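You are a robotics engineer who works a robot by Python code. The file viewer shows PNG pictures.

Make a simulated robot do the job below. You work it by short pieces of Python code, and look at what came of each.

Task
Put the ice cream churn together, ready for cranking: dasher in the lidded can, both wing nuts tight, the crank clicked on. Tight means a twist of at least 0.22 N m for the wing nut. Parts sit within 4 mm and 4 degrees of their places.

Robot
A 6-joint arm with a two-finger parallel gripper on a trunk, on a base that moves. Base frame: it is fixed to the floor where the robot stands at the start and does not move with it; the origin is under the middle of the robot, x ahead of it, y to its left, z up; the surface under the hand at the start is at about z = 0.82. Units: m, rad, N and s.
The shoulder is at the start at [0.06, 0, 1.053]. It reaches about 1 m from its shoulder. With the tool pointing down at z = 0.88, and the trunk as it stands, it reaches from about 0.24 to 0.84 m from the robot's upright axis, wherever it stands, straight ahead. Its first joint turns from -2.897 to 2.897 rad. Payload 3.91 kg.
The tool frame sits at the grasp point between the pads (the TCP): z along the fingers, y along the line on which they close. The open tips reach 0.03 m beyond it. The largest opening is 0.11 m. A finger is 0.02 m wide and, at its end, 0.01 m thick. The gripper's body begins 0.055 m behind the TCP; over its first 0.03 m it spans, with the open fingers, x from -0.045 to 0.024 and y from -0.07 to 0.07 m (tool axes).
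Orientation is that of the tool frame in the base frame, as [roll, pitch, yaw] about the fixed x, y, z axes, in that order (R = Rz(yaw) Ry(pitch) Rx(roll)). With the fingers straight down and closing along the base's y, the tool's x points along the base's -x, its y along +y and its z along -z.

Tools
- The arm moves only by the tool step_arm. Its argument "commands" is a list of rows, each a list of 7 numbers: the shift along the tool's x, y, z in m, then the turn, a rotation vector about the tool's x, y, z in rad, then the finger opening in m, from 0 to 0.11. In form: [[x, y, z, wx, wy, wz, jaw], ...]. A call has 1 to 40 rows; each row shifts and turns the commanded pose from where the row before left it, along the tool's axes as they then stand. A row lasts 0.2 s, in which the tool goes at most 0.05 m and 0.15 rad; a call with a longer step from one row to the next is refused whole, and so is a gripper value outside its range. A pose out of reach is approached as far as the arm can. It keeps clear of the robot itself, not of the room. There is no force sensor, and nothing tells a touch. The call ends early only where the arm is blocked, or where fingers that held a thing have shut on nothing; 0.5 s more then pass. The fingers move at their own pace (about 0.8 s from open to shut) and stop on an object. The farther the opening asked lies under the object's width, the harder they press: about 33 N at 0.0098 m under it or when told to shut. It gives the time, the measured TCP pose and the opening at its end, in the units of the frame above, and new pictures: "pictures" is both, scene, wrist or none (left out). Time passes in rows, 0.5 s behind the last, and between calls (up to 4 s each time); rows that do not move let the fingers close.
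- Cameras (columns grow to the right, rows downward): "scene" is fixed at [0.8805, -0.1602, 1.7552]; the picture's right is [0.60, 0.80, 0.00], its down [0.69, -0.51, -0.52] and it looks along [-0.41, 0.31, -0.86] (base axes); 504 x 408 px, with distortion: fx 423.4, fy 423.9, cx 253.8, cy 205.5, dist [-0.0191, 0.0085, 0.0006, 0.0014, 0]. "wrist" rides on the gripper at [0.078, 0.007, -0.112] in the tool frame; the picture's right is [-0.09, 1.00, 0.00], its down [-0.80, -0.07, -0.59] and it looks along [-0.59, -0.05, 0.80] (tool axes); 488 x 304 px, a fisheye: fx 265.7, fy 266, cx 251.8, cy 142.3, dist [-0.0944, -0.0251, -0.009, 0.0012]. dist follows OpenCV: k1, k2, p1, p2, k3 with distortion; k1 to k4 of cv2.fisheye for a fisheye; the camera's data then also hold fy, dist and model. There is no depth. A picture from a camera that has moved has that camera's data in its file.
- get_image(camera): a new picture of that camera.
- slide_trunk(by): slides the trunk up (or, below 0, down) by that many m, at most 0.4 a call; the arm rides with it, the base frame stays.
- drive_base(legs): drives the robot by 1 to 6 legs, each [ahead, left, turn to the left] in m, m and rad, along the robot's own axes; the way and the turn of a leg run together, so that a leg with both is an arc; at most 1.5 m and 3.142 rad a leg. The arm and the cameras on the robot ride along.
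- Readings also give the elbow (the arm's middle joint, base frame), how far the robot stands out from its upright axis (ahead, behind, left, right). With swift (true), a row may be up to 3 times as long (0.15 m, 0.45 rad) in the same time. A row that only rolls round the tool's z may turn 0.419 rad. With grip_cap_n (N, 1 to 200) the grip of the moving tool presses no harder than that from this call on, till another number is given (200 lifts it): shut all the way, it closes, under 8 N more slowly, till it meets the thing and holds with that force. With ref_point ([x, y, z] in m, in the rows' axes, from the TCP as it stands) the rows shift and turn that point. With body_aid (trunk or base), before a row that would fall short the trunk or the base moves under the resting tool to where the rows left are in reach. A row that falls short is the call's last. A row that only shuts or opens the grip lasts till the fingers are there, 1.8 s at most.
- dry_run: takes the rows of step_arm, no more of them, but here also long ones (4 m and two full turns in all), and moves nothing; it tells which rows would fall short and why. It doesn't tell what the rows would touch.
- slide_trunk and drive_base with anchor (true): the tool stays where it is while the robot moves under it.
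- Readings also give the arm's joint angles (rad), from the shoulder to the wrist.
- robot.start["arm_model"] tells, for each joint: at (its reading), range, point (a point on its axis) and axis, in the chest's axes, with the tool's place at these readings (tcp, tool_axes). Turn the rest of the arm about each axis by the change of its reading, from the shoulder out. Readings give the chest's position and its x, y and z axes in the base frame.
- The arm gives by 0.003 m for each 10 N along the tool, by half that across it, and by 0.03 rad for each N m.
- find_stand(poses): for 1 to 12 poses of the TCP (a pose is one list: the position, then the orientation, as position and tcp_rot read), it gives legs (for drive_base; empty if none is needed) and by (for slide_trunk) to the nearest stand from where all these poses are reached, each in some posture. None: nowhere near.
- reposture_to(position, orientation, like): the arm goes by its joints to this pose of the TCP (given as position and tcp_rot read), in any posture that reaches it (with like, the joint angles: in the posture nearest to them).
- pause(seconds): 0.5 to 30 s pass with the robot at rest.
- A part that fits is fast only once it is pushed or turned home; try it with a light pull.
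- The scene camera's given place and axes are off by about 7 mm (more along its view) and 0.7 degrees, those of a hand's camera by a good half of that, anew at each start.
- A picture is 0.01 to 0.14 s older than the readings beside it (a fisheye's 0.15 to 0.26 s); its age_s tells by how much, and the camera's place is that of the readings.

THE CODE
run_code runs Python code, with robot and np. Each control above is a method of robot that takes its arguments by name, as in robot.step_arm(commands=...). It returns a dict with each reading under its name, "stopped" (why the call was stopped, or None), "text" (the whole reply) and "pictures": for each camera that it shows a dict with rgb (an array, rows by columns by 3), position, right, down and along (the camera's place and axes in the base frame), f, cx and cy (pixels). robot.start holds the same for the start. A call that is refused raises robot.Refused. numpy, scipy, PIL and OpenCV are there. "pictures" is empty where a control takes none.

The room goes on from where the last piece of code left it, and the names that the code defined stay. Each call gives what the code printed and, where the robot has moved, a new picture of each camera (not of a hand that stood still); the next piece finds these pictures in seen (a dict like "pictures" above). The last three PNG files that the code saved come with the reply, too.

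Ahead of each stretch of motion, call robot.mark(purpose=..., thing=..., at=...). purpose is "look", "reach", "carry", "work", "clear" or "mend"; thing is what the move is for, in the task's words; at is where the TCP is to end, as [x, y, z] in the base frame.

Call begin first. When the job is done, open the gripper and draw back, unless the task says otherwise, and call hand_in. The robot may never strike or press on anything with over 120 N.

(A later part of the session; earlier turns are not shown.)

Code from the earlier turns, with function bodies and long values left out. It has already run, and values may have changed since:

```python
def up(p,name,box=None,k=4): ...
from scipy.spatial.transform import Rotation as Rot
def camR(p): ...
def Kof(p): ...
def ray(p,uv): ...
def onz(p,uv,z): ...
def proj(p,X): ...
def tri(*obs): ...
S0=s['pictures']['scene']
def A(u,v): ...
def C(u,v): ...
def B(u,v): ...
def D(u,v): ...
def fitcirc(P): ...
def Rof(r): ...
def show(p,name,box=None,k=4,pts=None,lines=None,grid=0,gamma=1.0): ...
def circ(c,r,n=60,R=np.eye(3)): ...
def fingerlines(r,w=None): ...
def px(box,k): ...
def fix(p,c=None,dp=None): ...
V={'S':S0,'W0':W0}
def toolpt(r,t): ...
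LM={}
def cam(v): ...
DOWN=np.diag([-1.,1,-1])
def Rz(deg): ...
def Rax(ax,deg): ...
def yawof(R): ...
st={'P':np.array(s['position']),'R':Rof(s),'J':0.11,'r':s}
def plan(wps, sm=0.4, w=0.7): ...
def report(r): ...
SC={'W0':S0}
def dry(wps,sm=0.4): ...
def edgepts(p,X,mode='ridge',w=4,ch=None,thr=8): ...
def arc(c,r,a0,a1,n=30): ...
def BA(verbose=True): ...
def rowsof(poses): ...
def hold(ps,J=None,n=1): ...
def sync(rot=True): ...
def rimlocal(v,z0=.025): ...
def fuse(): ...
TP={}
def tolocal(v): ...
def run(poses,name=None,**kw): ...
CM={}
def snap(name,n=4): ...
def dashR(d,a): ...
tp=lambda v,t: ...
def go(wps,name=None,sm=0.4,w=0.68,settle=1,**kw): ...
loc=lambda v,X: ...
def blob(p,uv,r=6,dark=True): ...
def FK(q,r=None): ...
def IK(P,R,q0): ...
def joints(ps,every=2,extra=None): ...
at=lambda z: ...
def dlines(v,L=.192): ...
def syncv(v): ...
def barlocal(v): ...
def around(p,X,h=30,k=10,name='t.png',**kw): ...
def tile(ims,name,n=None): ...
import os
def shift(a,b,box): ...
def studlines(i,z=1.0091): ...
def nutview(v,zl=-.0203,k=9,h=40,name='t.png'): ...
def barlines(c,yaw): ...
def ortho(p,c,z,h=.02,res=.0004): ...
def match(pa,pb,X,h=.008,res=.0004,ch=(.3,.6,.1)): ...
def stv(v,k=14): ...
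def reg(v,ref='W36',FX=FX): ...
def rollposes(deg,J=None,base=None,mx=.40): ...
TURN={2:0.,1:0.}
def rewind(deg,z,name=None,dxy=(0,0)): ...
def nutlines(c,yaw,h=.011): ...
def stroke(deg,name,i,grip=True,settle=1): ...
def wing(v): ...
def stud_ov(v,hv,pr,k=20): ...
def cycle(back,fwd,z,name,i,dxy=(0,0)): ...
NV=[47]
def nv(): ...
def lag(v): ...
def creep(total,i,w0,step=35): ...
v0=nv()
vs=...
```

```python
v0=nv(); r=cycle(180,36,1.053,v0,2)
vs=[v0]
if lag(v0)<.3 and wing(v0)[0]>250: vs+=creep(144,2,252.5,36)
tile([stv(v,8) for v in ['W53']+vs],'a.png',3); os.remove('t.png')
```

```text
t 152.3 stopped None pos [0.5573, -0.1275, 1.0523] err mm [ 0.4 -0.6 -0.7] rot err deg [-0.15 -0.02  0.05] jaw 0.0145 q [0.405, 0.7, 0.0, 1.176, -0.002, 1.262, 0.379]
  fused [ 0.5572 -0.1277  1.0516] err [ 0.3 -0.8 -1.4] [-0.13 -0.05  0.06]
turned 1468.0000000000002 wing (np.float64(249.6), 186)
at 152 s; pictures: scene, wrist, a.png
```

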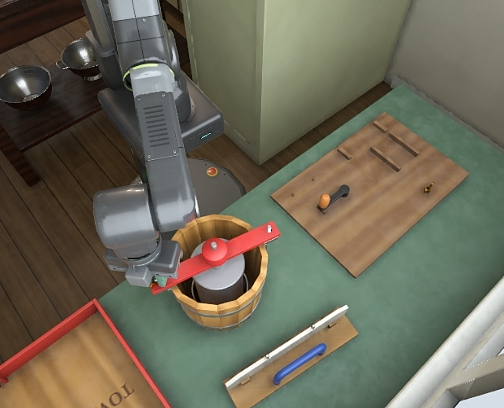

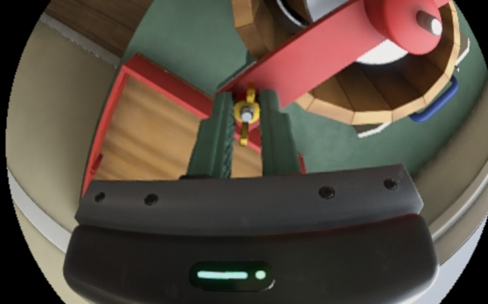

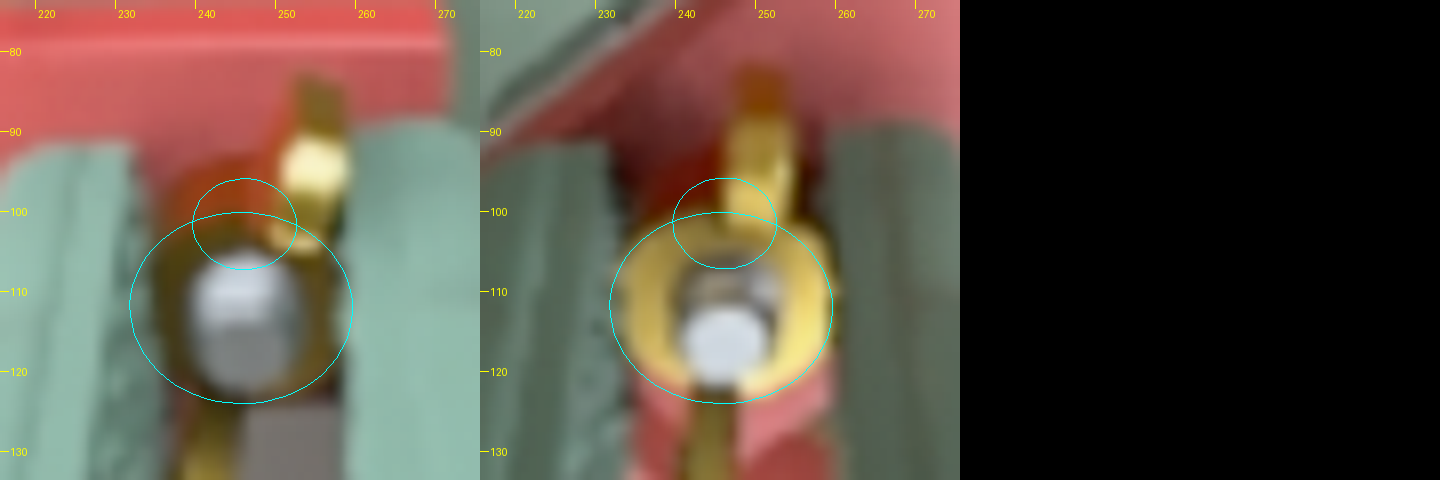

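```python
def wingang(v):
    # angle of the wings in the hand (+ = ahead of the hand), by the far and near wing's middle
    p=tolocal(v); a=V[v]['rgb'].astype(float); R_,G_,B_=a[...,0]+1,a[...,1],a[...,2]
    w=np.clip((G_/R_-.5)*6,0,1)*np.clip(((G_-B_)/R_-.08)*8,0,1)*np.clip((R_-G_+8)/8,0,1)
    w=w[90:98,222:266]; u=222+(w.sum(0)*np.arange(44)).sum()/w.sum()
    X=onz(p,(u,94),-.0125); return round(np.degrees(np.arctan2(X[1],.0150)),1)
print({v:wingang(v) for v in('W41','W42','W44','W45','W46','W47','W48','W49','W53','W54')})
v=nv(); r=stroke(24,v,2,grip=False); print(v,wingang(v),lag(v))
tile([stv(q,10) for q in ['W53','W54',v]],'a.png',3); os.remove('t.png')
print(shift(S0,SC[v],(200,310,250,330)))
```

```text
{'W41': np.float64(-0.1), 'W42': np.float64(2.3), 'W44': np.float64(-29.5), 'W45': np.float64(-25.8), 'W46': np.float64(22.0), 'W47': np.float64(-6.1), 'W48': np.float64(17.1), 'W49': np.float64(20.3), 'W53': np.float64(23.0), 'W54': np.float64(15.1)}
t 153.0 stopped None pos [0.5574, -0.1274, 1.0523] err mm [ 0.5 -0.5 -0.7] rot err deg [ 0.44  0.13 -0.19] jaw 0.0145 q [0.407, 0.703, 0.0, 1.168, 0.003, 1.272, 0.799]
  fused [ 0.557  -0.1272  1.0522] err [ 0.1 -0.3 -0.8] [ 0.46  0.13 -0.19]
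turned 1492.0000000000002
W55 -3.9 -0.19261823207511017
(array([-0.3115,  0.3653]), 0.9555565115029864)
at 153 s; pictures: scene, wrist, a.png
```

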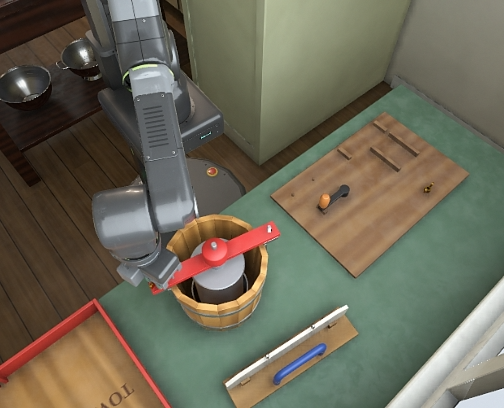

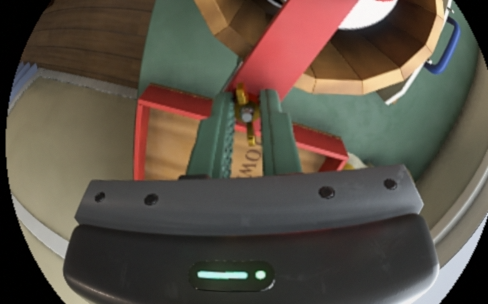

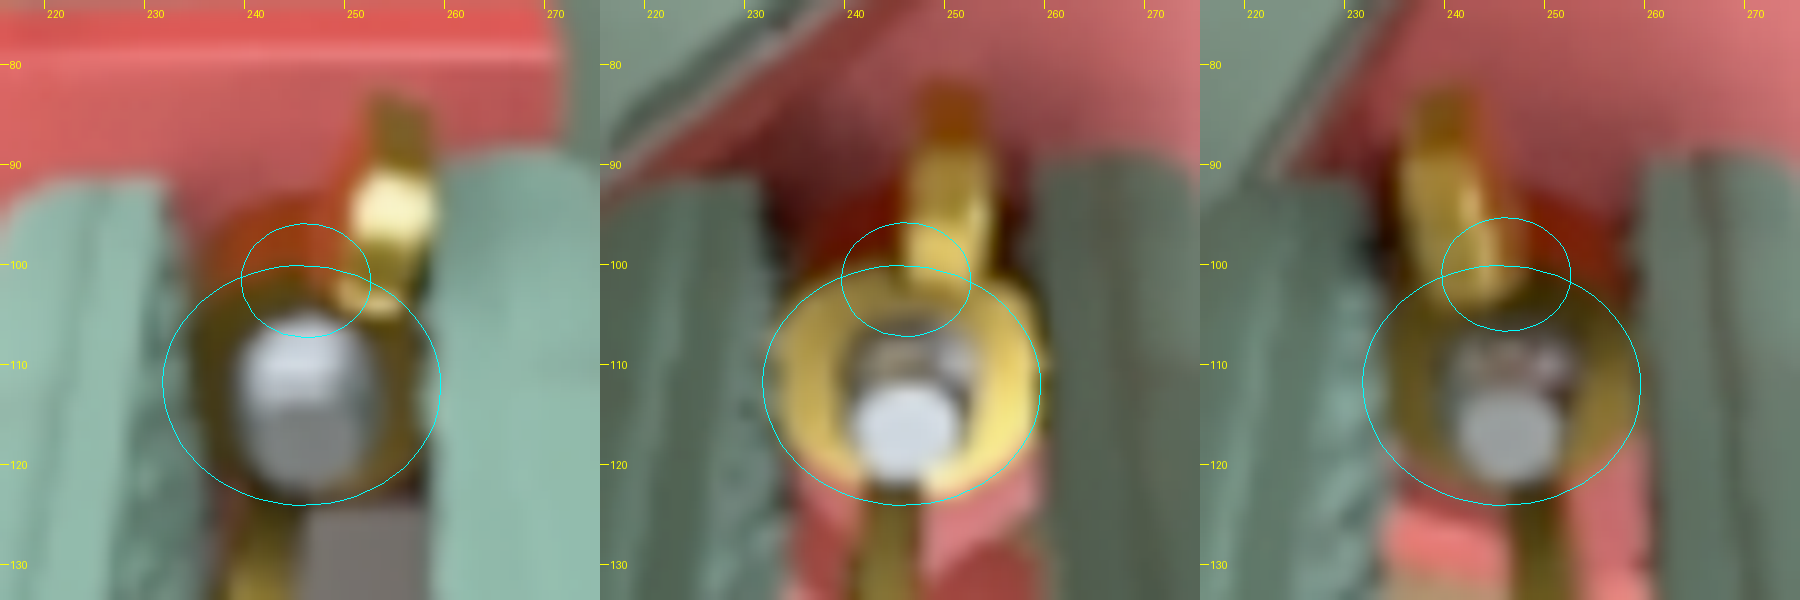

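```python
bshift=lambda v:np.round(shift(SC['W33'],SC[v],(255,218,285,246))[0],2)
print(bshift('W55'))
vs=['W55']
for d in (19,5):
    v=nv(); r=stroke(d,v,2,grip=False); vs.append(v); print(v,wingang(v),lag(v),bshift(v))
    if r['gripper_width']>.0152 or lag(v)>.6: break
tile([stv(q,10) for q in vs],'a.png',3); os.remove('t.png')
```

```text
[-0.8  -0.23]
t 153.6 stopped None pos [0.5575, -0.1275, 1.0525] err mm [ 0.6 -0.6 -0.5] rot err deg [ 0.12 -0.03  0.3 ] jaw 0.0144 q [0.405, 0.7, 0.0, 1.175, 0.0, 1.265, 1.127]
  fused [ 0.5573 -0.1274  1.0523] err [ 0.4 -0.6 -0.7] [ 0.08 -0.03  0.24]
turned 1511.0000000000002
W56 -22.4 0.24370092437205693 [-0.8  -0.19]
t 154.2 stopped None pos [0.5575, -0.1275, 1.0525] err mm [ 0.6 -0.6 -0.5] rot err deg [0.12 0.09 0.72] jaw 0.0145 q [0.407, 0.703, 0.0, 1.171, 0.0, 1.267, 1.206]
  fused [ 0.5577 -0.127   1.0527] err [ 0.7 -0.1 -0.3] [0.06 0.07 0.65]
turned 1516.0000000000002
W57 -23.4 0.6502850223970483 [-0.75 -0.2 ]
at 154 s; pictures: scene, wrist, a.png
```

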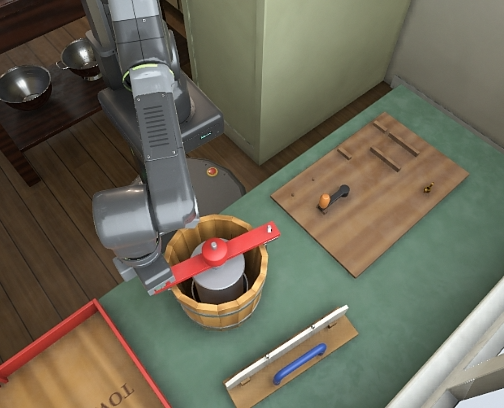

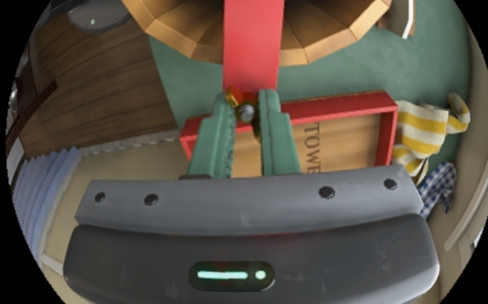

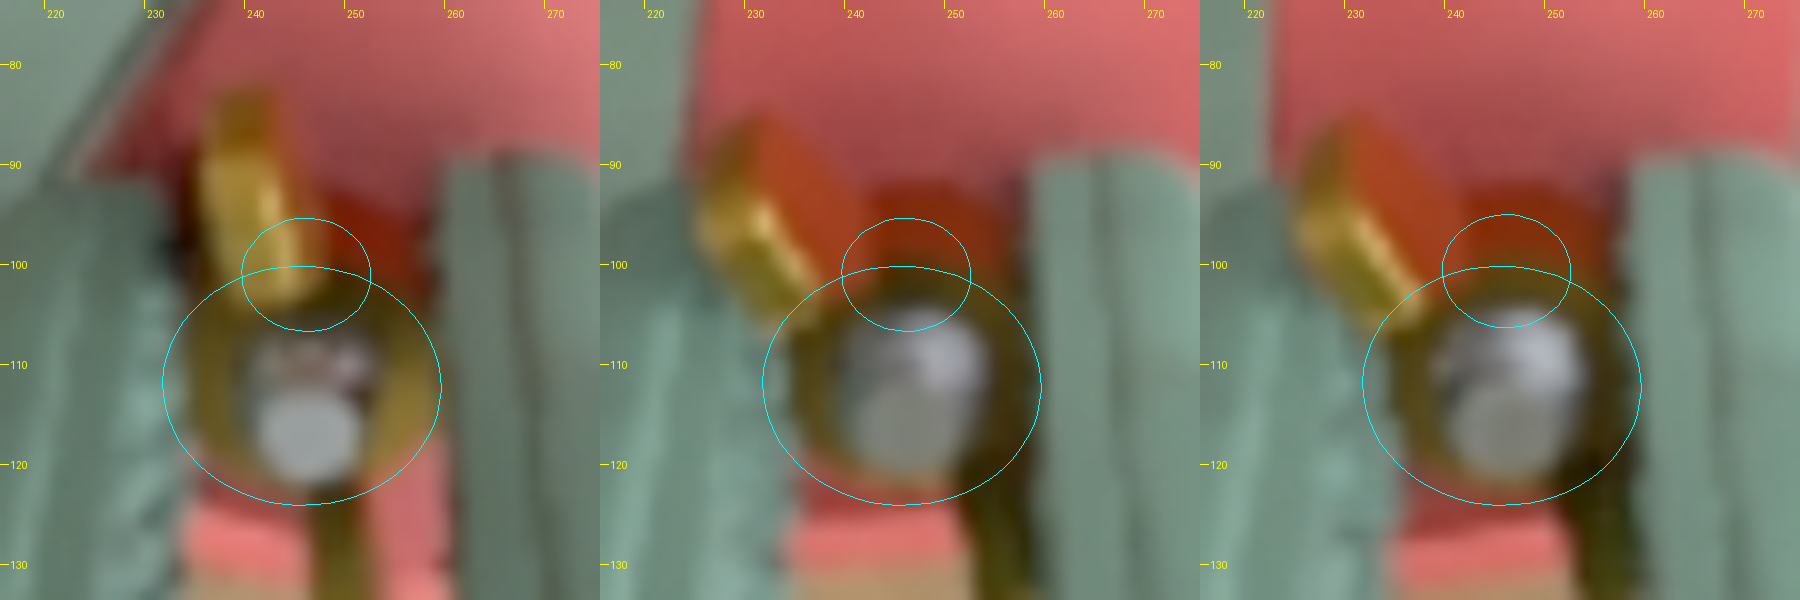

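```python
v=nv(); r=stroke(3,v,2,grip=False); vs.append(v); print(v,wingang(v),lag(v),bshift(v))
tile([stv(q,10) for q in vs[-3:]],'a.png',3); os.remove('t.png')
print(shift(S0,SC[v],(235,290,268,322)))
```

```text
t 154.7 stopped None pos [0.5575, -0.1275, 1.0525] err mm [ 0.6 -0.6 -0.5] rot err deg [0.13 0.14 0.97] jaw 0.0145 q [0.407, 0.703, 0.0, 1.169, 0.002, 1.269, 1.253]
  fused [ 0.5581 -0.1274  1.052 ] err [ 1.1 -0.6 -1. ] [0.09 0.12 0.95]
turned 1519.0000000000002
W58 -23.4 0.9466917612321821 [-0.76 -0.22]
(array([-0.2619,  0.1954]), 0.9735446742435262)
at 155 s; pictures: scene, wrist, a.png
```

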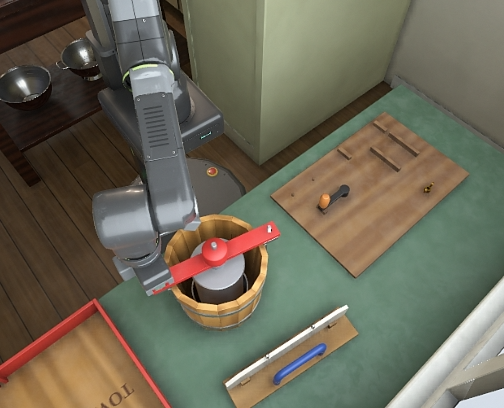

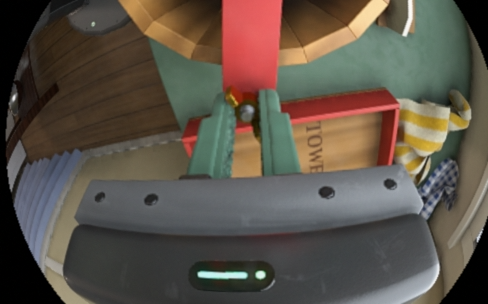

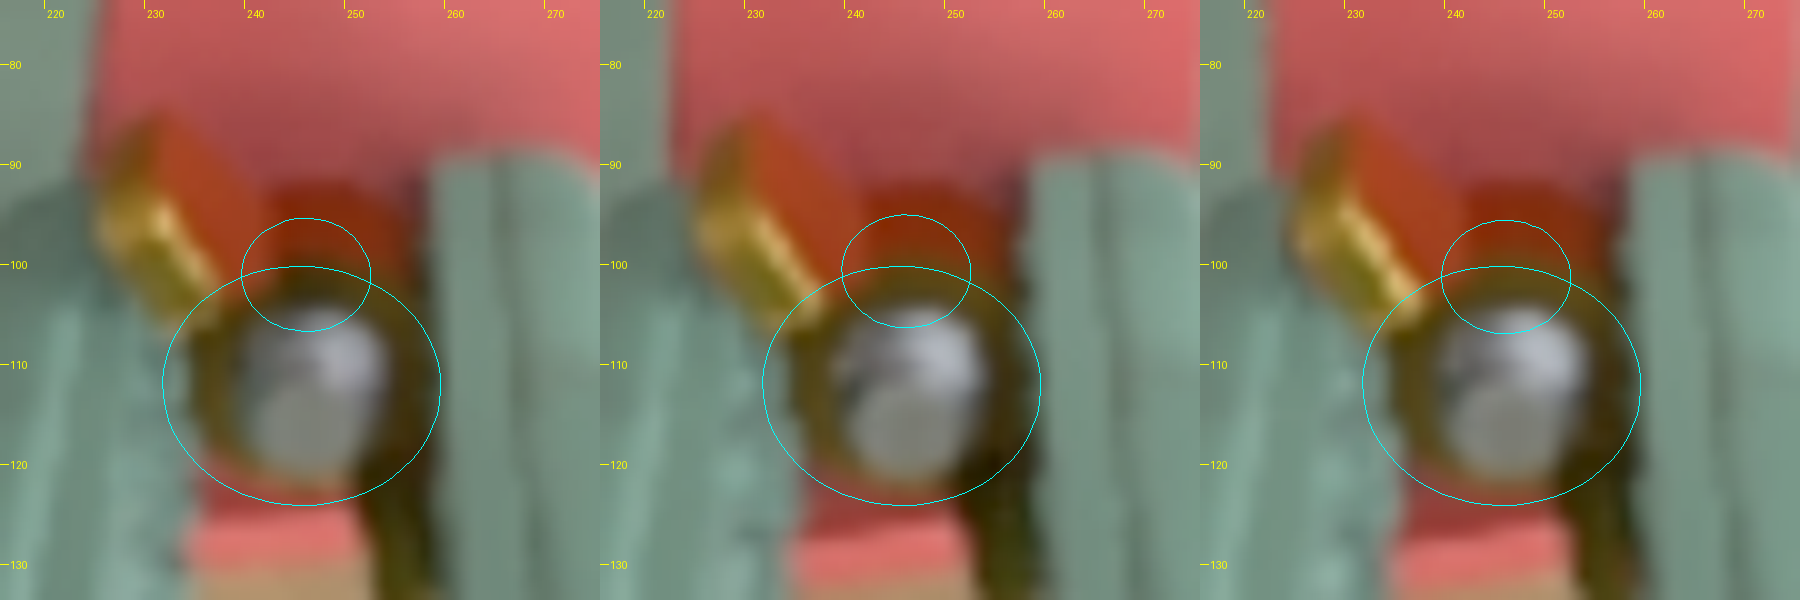

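```python
robot.mark(purpose='clear',thing='wing nut',at=[.557,-.125,1.11])
r=run(hold([],.04,1))
n2=LM['nut2']; Rn=Rz(90+4.5)@DOWN
if r['gripper_width']>.035:
    robot.mark(purpose='reach',thing='second wing nut',at=[n2[0],n2[1],.861])
    P=st['P']; y0=yawof(st['R'])
    r=go([((P[0],P[1],1.085),None,None,.1),((P[0]+.003,P[1]+.02,1.125),Rz(y0+14)@DOWN,None,.15),((.6,.12,1.13),Rz(-20)@DOWN,None,.2),((.655,.45,1.06),Rz(62)@DOWN,.035,.2),((n2[0],n2[1]-.003,.97),Rn,.035,.18),((n2[0],n2[1],.90),Rn,.035,.1)],'N1',settle=2)
    snap('N1')
    around(cam('N1'),n2,35,14,'b.png',grid=10,gamma=.7,lines=nutlines(n2,4.5,.009)); print(proj(cam('N1'),n2))
    show(fix(SC['N1']),'c.png',(130,195,290,335),7)
    print(shift(S0,SC['N1'],(185,306,250,330)),shift(S0,SC['N1'],(235,290,268,322)),bshift('N1'))
```

```text
t 155.6 stopped None pos [0.5578, -0.1278, 1.0528] err mm [ 0.9 -0.9 -0.2] rot err deg [ 0.24  0.07 -0.12] jaw 0.0401 q [0.407, 0.703, 0.0, 1.169, 0.002, 1.271, 1.271]
t 163.3 stopped None pos [0.6789, 0.5759, 0.9007] err mm [ 4.6 -0.2  0.7] rot err deg [-0.12  0.01 -0.39] jaw 0.0341 q [-0.681, 1.276, 0.0, 0.49, -0.002, 1.374, -0.962]
  fused [0.6785 0.5757 0.9006] err [ 4.2 -0.4  0.6] [-0.13 -0.02 -0.36]
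[252.8424  84.3156]
(array([-0.3548,  0.3186]), 0.9817792699828203) (array([-0.2691,  0.1956]), 0.9760580861922398) [-0.77 -0.17]
at 163 s; pictures: scene, wrist, b.png, c.png
```

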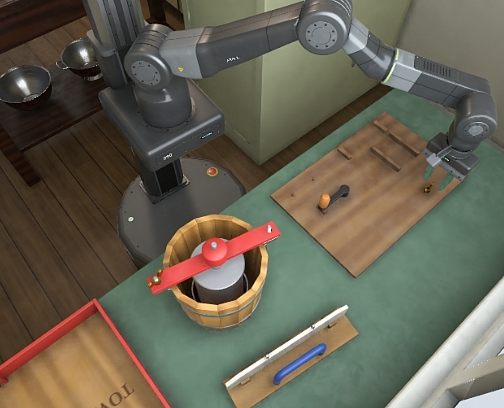

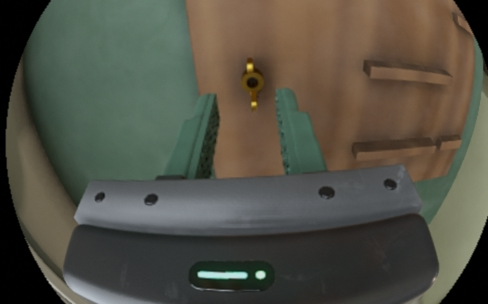

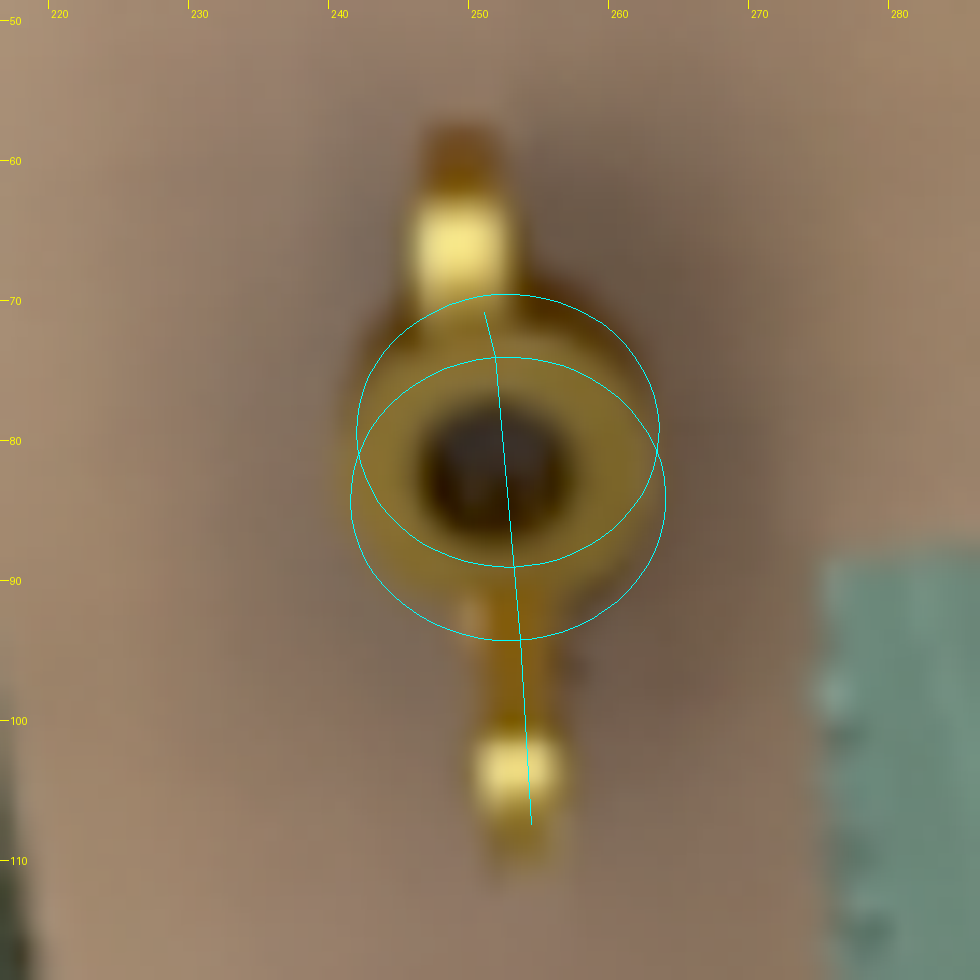

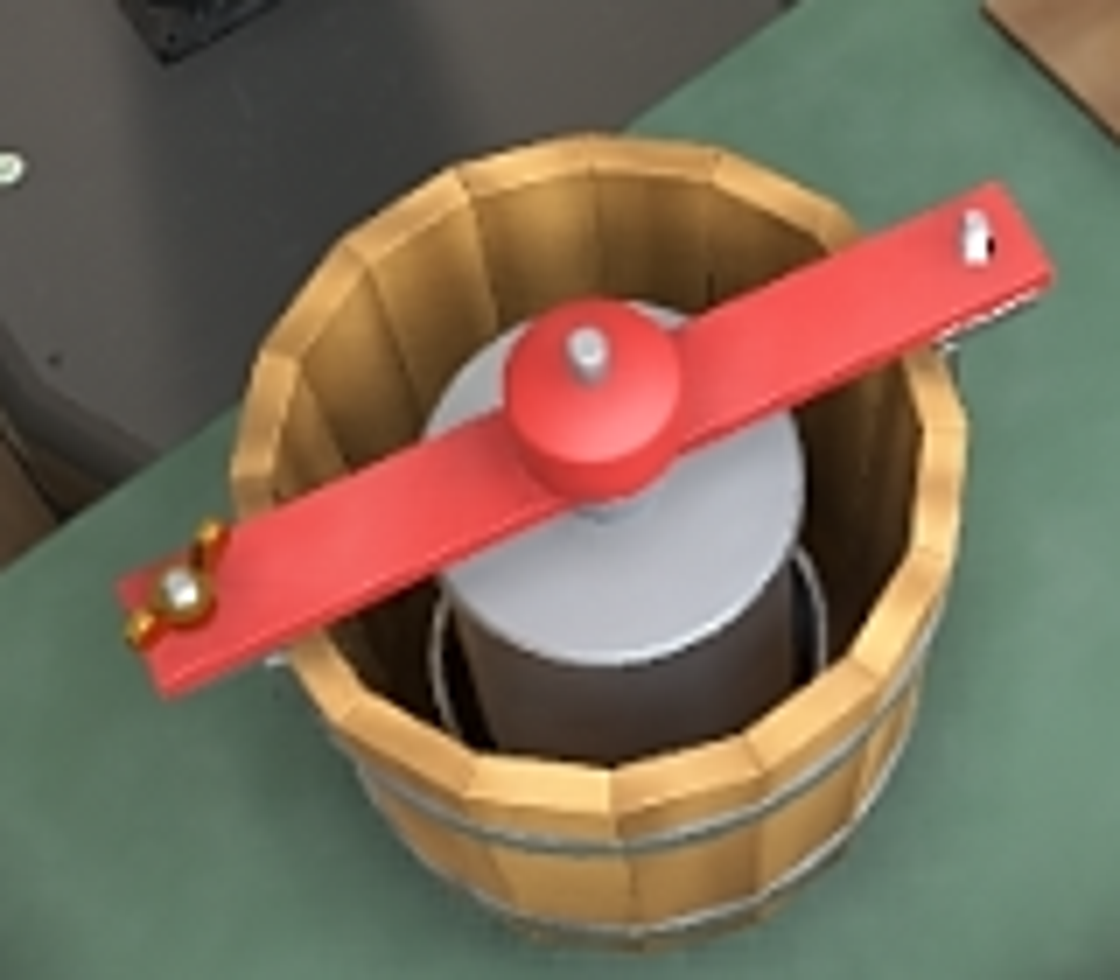

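```python
X=onz(cam('N1'),(251.9,82.2),n2[2]); d=X[:2]-TP['N1'][0][:2]; print(X,d)
P=st['P'].copy();P[:2]+=d;P[2]-=TP['N1'][0][2]-.8603
r=go([(P+[0,0,.02],None,.03,.05),(P,None,.028,.05)],'N2',settle=1); snap('N2')
ims=[nutview('N2')]
if not r['stopped'] and abs(r['position'][2]-.8603)<.002:
    r=run(hold([],0.0,2),'N3'); snap('N3'); ims.append(nutview('N3'))
tile(ims,'a.png'); os.remove('t.png')
```

```text
[0.675  0.5745 0.8396] [-0.0035 -0.0012]
t 165.1 stopped None pos [0.6742, 0.5749, 0.8601] err mm [3.4 0.  0.4] rot err deg [ 0.13 -0.14 -0.33] jaw 0.0288 q [-0.682, 1.311, 0.0, 0.531, 0.0, 1.295, -0.962]
  fused [0.6739 0.5751 0.8601] err [3.1 0.2 0.4] [ 0.13 -0.09 -0.33]
t 166.0 stopped None pos [0.6745, 0.5751, 0.8601] err mm [3.7 0.2 0.4] rot err deg [ 0.   -0.03 -0.33] jaw 0.015 q [-0.682, 1.312, 0.0, 0.527, 0.0, 1.299, -0.962]
  fused [0.6742 0.5753 0.8601] err [3.4 0.4 0.4] [ 0.05 -0.   -0.32]
at 166 s; pictures: scene, wrist, a.png
```

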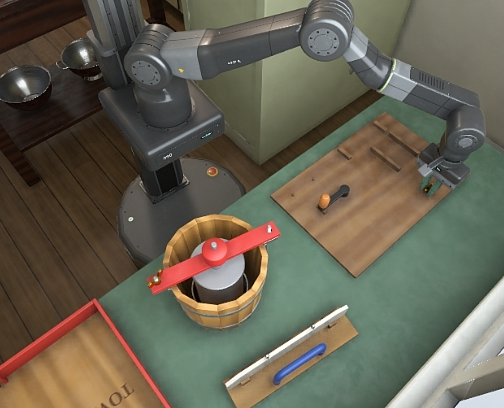

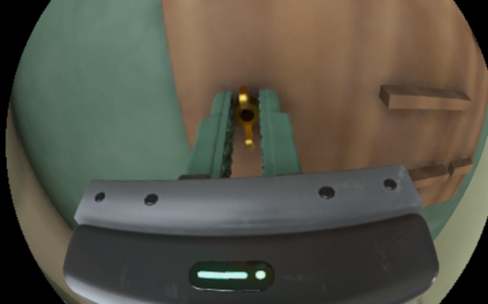

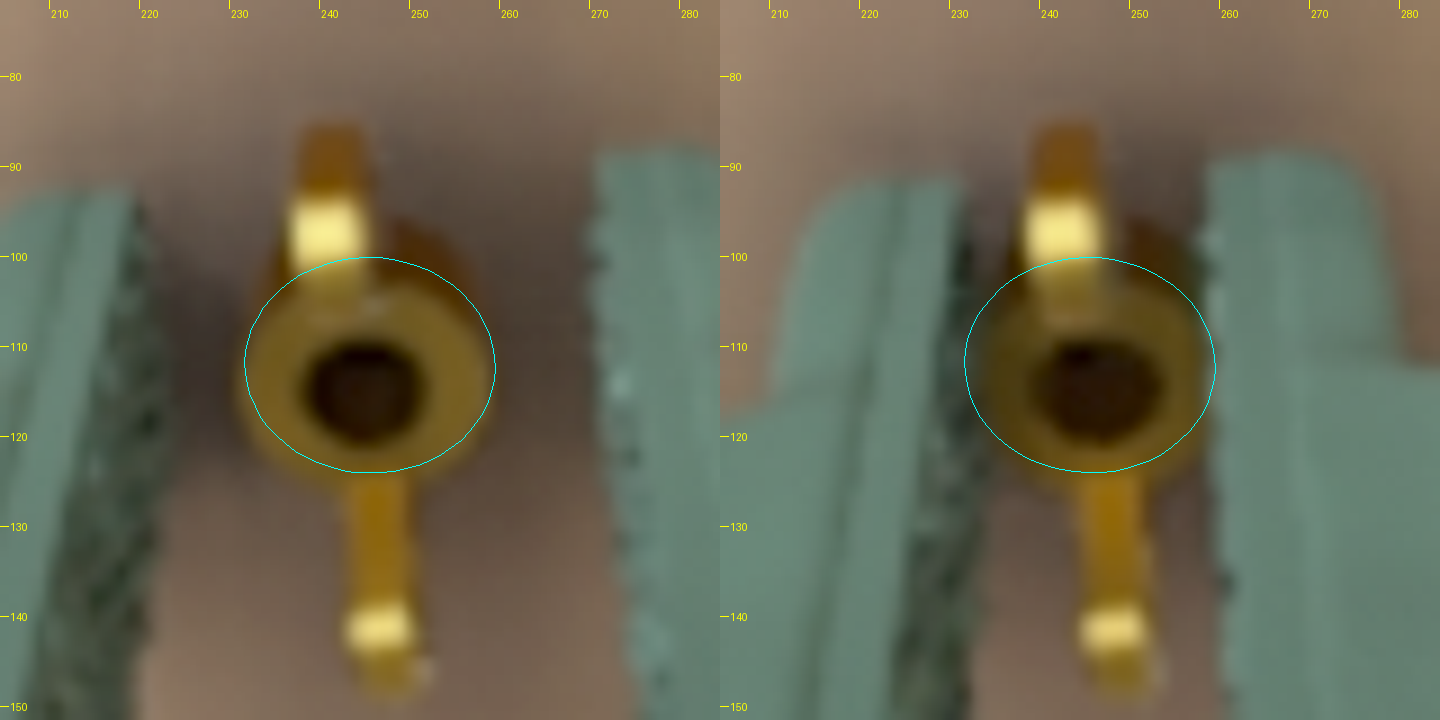

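```python
s1=np.array([.5983,.1018]); Y=167; fw=lambda y:np.array([np.cos(np.radians(y)),np.sin(np.radians(y))])
st['P']=st['P']+[.0012,0,0]
tg=s1-.0012*fw(Y)
robot.mark(purpose='carry',thing='second wing nut',at=[tg[0],tg[1],1.055])
P=st['P']
wps=[(P+[0,0,.035],None,None,.06),((.655,.47,1.04),Rz(118)@DOWN,None,.2),((.61,.2,1.13),Rz(158)@DOWN,None,.2),((tg[0],tg[1]+.01,1.125),Rz(Y)@DOWN,None,.15),((*tg,1.11),None,None,.08),((*tg,1.098),None,None,.05)]
r=go(wps,'N4',settle=2); snap('N4')
tile([nutview('N4'),around(cam('N4'),(*s1,1.035),20,18,grid=5,gamma=.7,lines=[circ((*s1,1.018),.004),circ((*s1,1.035),.003)])],'a.png'); os.remove('t.png')
print(proj(cam('N4'),(*s1,1.035)))
```

```text
t 171.6 stopped None pos [0.6001, 0.1016, 1.0974] err mm [ 0.6  0.1 -0.6] rot err deg [ 0.16  0.02 -0.52] jaw 0.015 q [-0.016, 0.595, 0.0, 1.215, 0.003, 1.332, -2.89]
  fused [0.5999 0.1016 1.0967] err [ 0.4  0.1 -1.3] [ 0.16  0.04 -0.52]
[247.4779  85.0505]
at 172 s; pictures: scene, wrist, a.png
```

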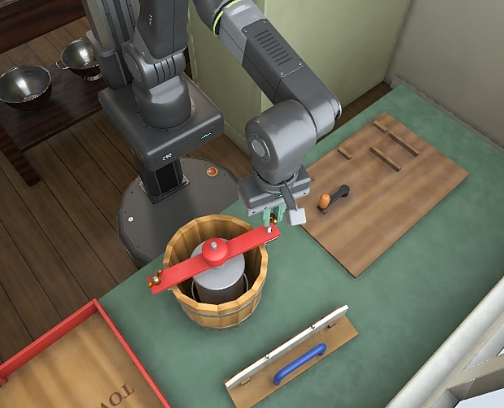

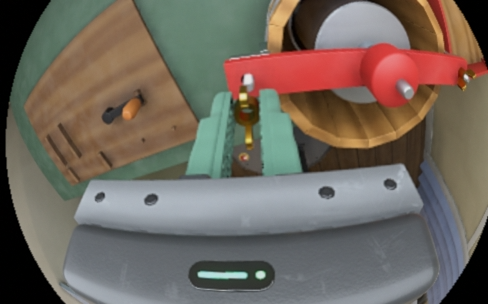

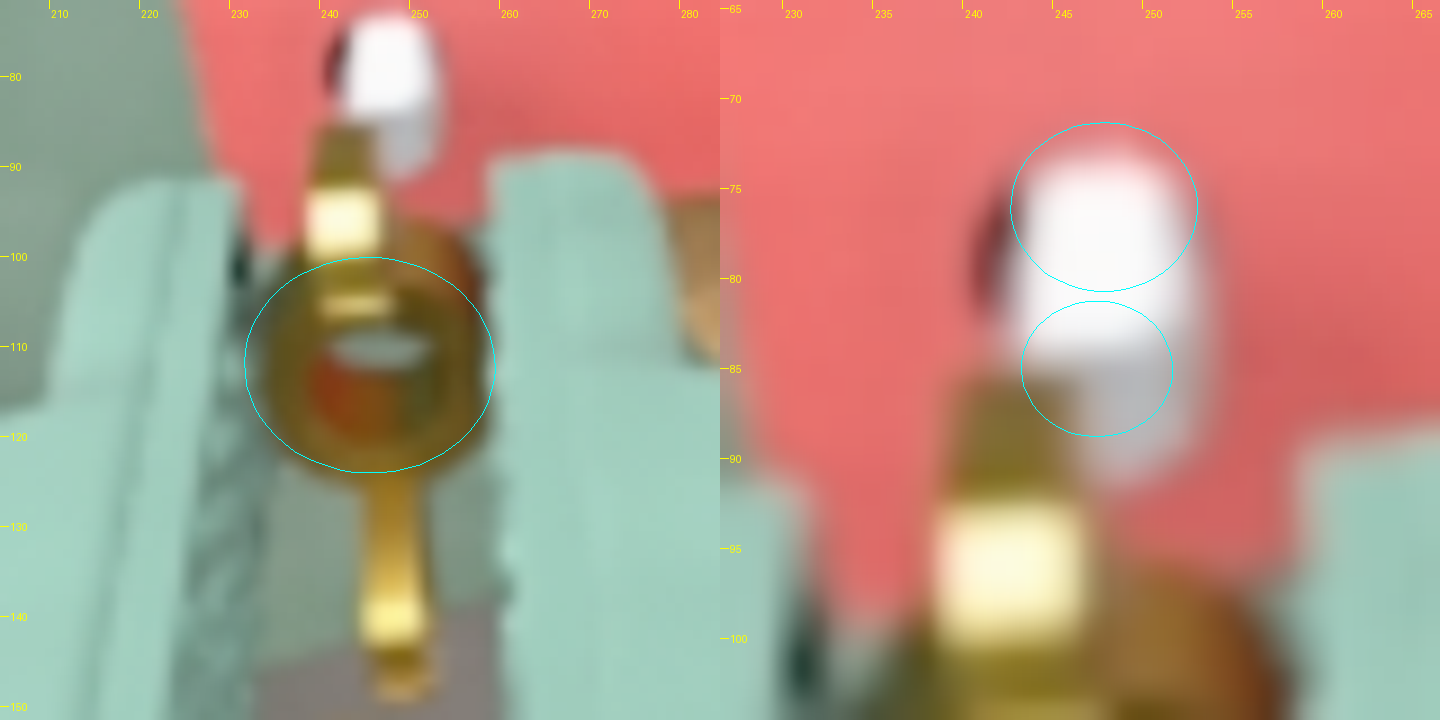

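```python
X=onz(cam('N4'),(248.2,87.6),1.035); S1=X.copy()
d=X[:2]-(tp('N4',(-.0011,0,.03)))[:2]; print(X,d)
P=st['P'].copy();P[:2]+=d*.85;P[2]=1.069
r=go([(P+[0,0,.012],None,None,.04),(P,None,None,.025)],'N5',settle=2); snap('N5')
tile([stv('W37'),stv('N5')],'a.png'); os.remove('t.png')
FN=[onz(cam('N4'),uv,z) for uv,z in [((224,63),1.018),((405,91),1.0635),((466,76),1.03),((290,124),1.0),((322,141),1.0),((358,146),1.0),((394,142),1.0),((422,127),1.0),((266,30),1.0),((25,109),.8286),((129,113),.895),((270,85),1.0)]]
for X in FN: print(X,*match(cam('N4'),cam('N5'),X,.01 if X[2]>.9 else .02))
t5=reg('N5','N4',FN); print('stud - nut',S1[:2]-(t5+TP['N5'][1]@[-.0011,0,.03])[:2])
```

```text
[0.5962 0.1019 1.035 ] [-0.0026  0.    ]
t 173.5 stopped None pos [0.5973, 0.1014, 1.0681] err mm [ 0.  -0.1 -0.9] rot err deg [ 0.27 -0.   -0.52] jaw 0.015 q [-0.014, 0.616, 0.0, 1.267, 0.003, 1.257, -2.892]
  fused [0.5978 0.1011 1.0676] err [ 0.5 -0.5 -1.4] [ 0.23 -0.02 -0.55]
[0.6146 0.1155 1.018 ] [ 0.001  -0.0014] 0.8273897
[ 0.5791 -0.008   1.0635] [ 0.0006 -0.0014] 0.97029555
[ 0.5593 -0.1263  1.03  ] [ 0.0005 -0.0022] 0.9824363
[0.5333 0.082  1.    ] [ 0.0018 -0.0006] 0.96458024
[0.5038 0.0551 1.    ] [-0.0022 -0.0042] 0.98786557
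[0.4845 0.0167 1.    ] [0.0038 0.005 ] 0.88705933
[ 0.4753 -0.0296  1.    ] [ 0.0018 -0.0066] 0.94041
[ 0.4846 -0.0714  1.    ] [ 0.0014 -0.0035] 0.7359369
[0.6261 0.0778 1.    ] [ 0.001  -0.0013] 0.98990536
[0.6931 0.7069 0.8286] [0.0018 0.0022] 0.9862708
[0.5578 0.3065 0.895 ] [ 0.001  -0.0002] 0.9904241
[0.5775 0.089  1.    ] [ 0.0082 -0.0025] 0.7274965
N5 9 true TCP [0.5965 0.1023 1.0669] corr mm [-1.3  1.2 -0.7 -0.5  1.5  0.1] rms 4.59
stud - nut [ 0.0008 -0.0007]
at 174 s; pictures: scene, wrist, a.png
```

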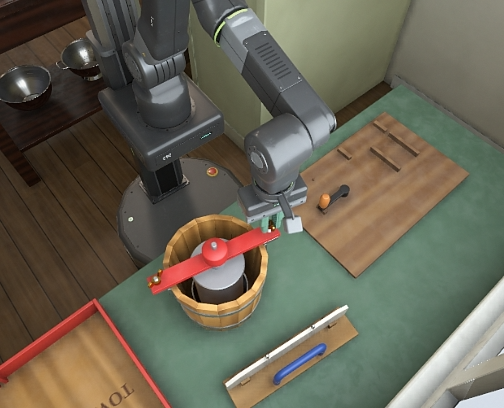

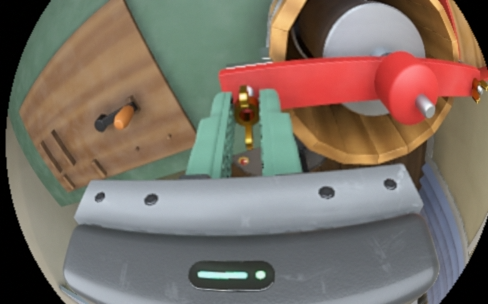

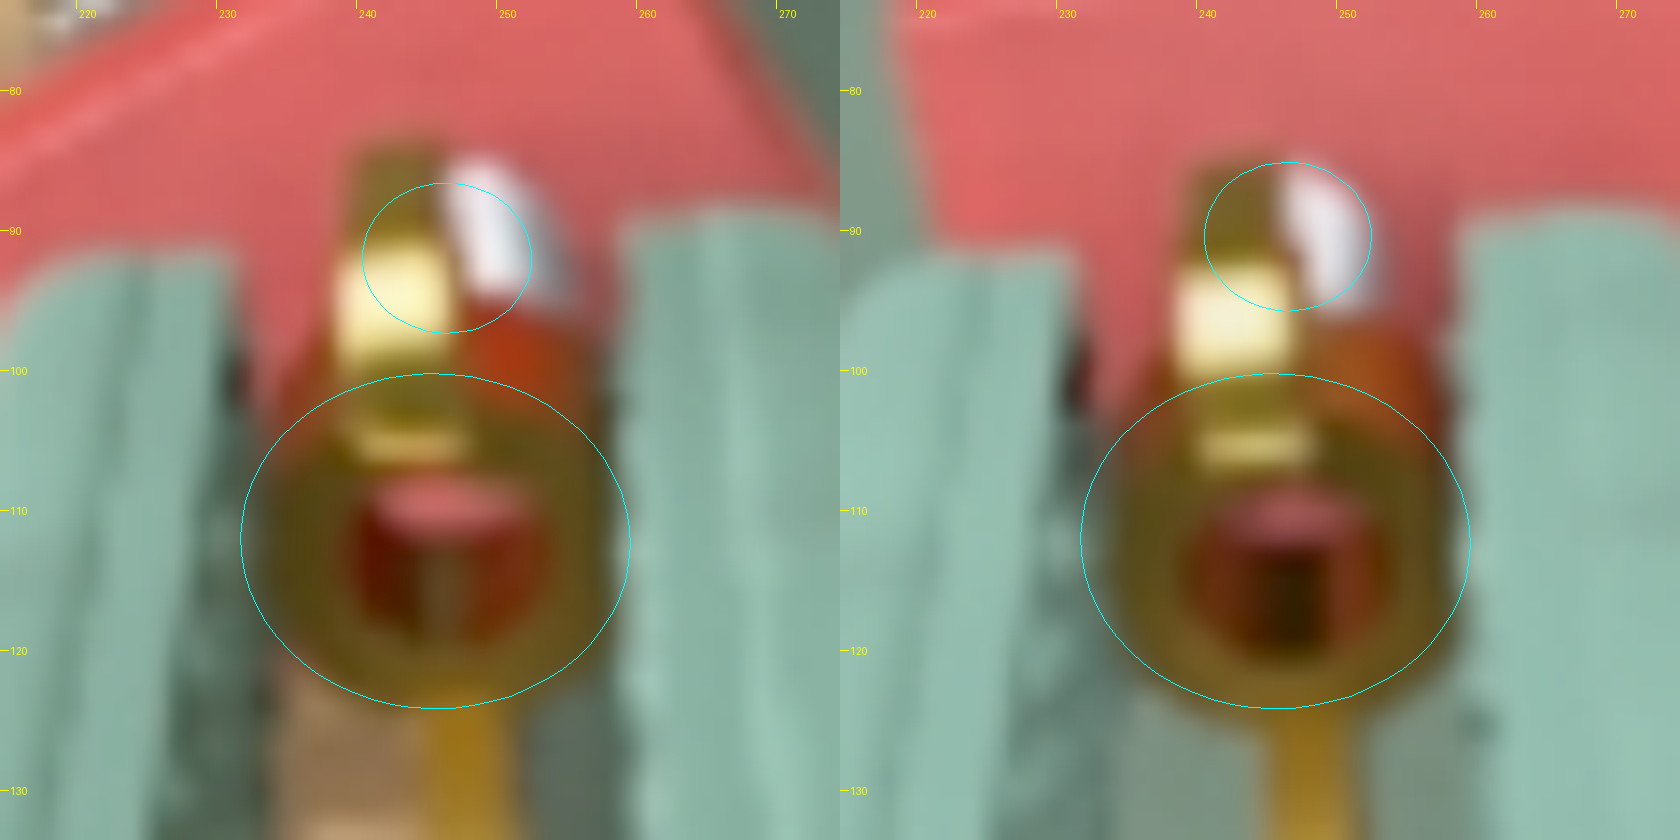

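```python
robot.mark(purpose='work',thing='second wing nut',at=[.598,.102,1.052])
P=st['P']+[.001,-.0005,0]
r=go([(P-[0,0,.001],None,None,.007),((*P[:2],1.0605),None,None,.02)],'N6',sm=.2,settle=0)
if TP['N6'][0][2]<1.0625:
    r=go([((*P[:2],1.0515),None,None,.02)],'N7',sm=.2,settle=1); snap('N7')
    tile([stv('W41'),stv('N7')],'a.png')
else: tile([stv('N5'),stv('N6')],'a.png')
os.remove('t.png'); print(r['joints allow a turn about the tool\'s z of'])
```

```text
t 174.7 stopped None pos [0.5969, 0.1014, 1.0597] err mm [-1.4  0.4 -0.8] rot err deg [ 0.27 -0.   -0.52] jaw 0.015 q [-0.014, 0.627, 0.0, 1.278, 0.003, 1.237, -2.894]
  fused [0.5977 0.101  1.0601] err [-0.6 -0.  -0.4] [ 0.21  0.01 -0.5 ]
t 175.8 stopped None pos [0.5982, 0.1011, 1.0555] err mm [-0.1  0.1  4. ] rot err deg [ 0.13 -0.09 -0.52] jaw 0.015 q [-0.014, 0.632, 0.0, 1.281, 0.003, 1.225, -2.894]
  fused [0.5986 0.1014 1.0557] err [0.3 0.3 4.2] [ 0.13 -0.07 -0.52]
[5.76, 0.0]
at 176 s; pictures: scene, wrist, a.png
```

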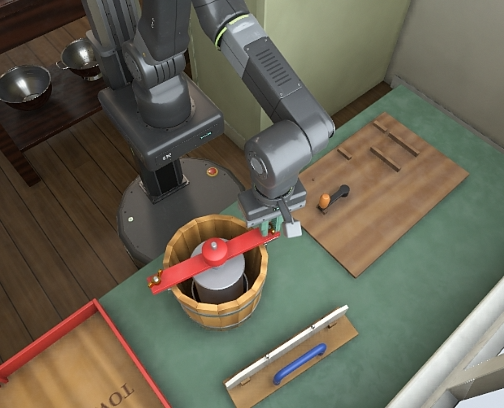

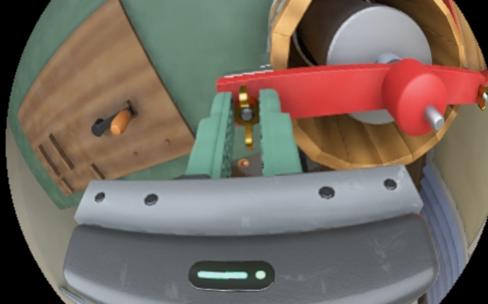

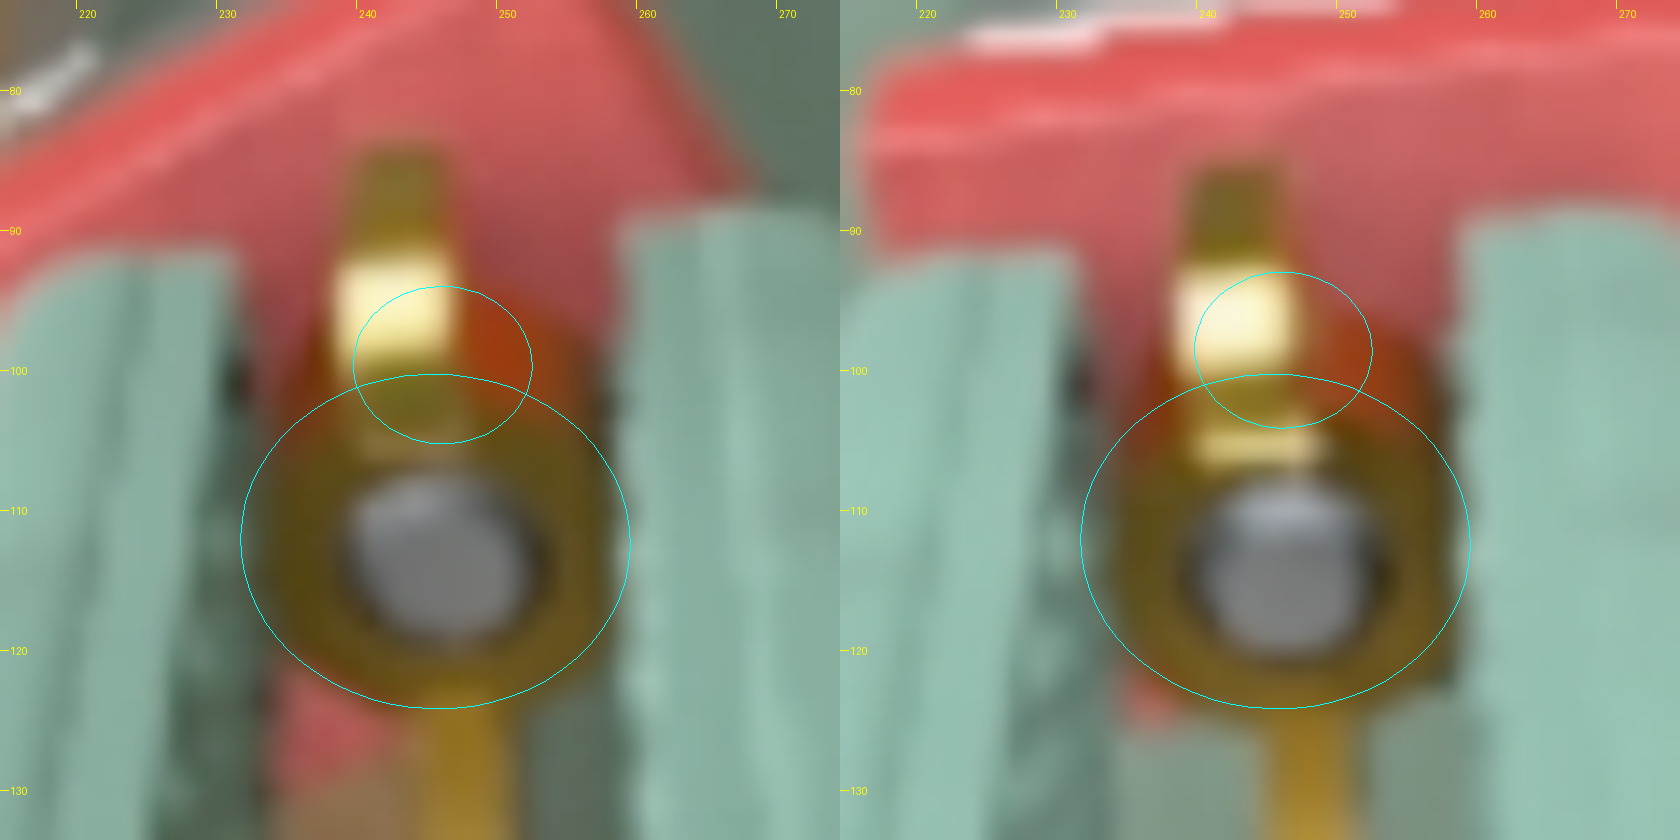

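```python
P=st['P']+[*(fw(Y)*.0006),0]
ps=[(P,st['R']@Rot.from_rotvec([0,0,np.radians(8)]).as_matrix(),0.)]; ps+=rollposes(324,base=ps[-1])
r=run(hold(ps,None,1),'N8'); snap('N8'); TURN[1]=332; vs=['N8']; print(wingang('N8'),lag('N8'))
if not r['stopped'] and abs(wingang('N8'))<6:
    r=cycle(332,332,1.054,'N9',1); vs.append('N9'); print(wingang('N9'),lag('N9'))
    if not r['stopped'] and lag('N9')<.2:
        r=cycle(223,223,1.054,'N10',1); vs.append('N10'); print(wingang('N10'),lag('N10'))
tile([stv(q,10) for q in ['W43','W45','W46']+vs],'a.png',3); os.remove('t.png')
print(shift(S0,SC[vs[-1]],(185,306,250,330)))
```

```text
t 179.6 stopped None pos [0.5977, 0.1027, 1.054] err mm [0.  1.5 2.5] rot err deg [ 0.19 -0.13 -0.1 ] jaw 0.015 q [-0.014, 0.634, 0.0, 1.285, 0.005, 1.222, 2.894]
  fused [0.5978 0.1019 1.0543] err [0.1 0.7 2.8] [ 0.22 -0.08 -0.07]
-1.0 -0.06944688239633322
t 188.4 stopped None pos [0.5974, 0.1023, 1.0522] err mm [-0.3  1.1 -1.8] rot err deg [ 0.04 -0.29 -0.33] jaw 0.014 q [-0.016, 0.632, 0.0, 1.292, 0.0, 1.211, 2.902]
  fused [0.5982 0.1023 1.0522] err [ 0.5  1.1 -1.8] [-0.03 -0.3  -0.36]
turned 664 wing (np.float64(231.4), 89)
-24.2 -0.3613734295289892
t 195.1 stopped None pos [0.5993, 0.1024, 1.0518] err mm [ 1.6  1.2 -2.2] rot err deg [ 0.19 -0.13 -0.62] jaw 0.0141 q [-0.016, 0.634, 0.0, 1.286, 0.003, 1.218, 2.902]
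  fused [0.5989 0.1027 1.0517] err [ 1.3  1.5 -2.3] [ 0.22 -0.17 -0.55]
turned 887 wing (np.float64(254.0), 116)
22.8 -0.5472067742994342
(array([-0.0992,  0.3679]), 0.9805409148844333)
at 195 s; pictures: scene, wrist, a.png
```

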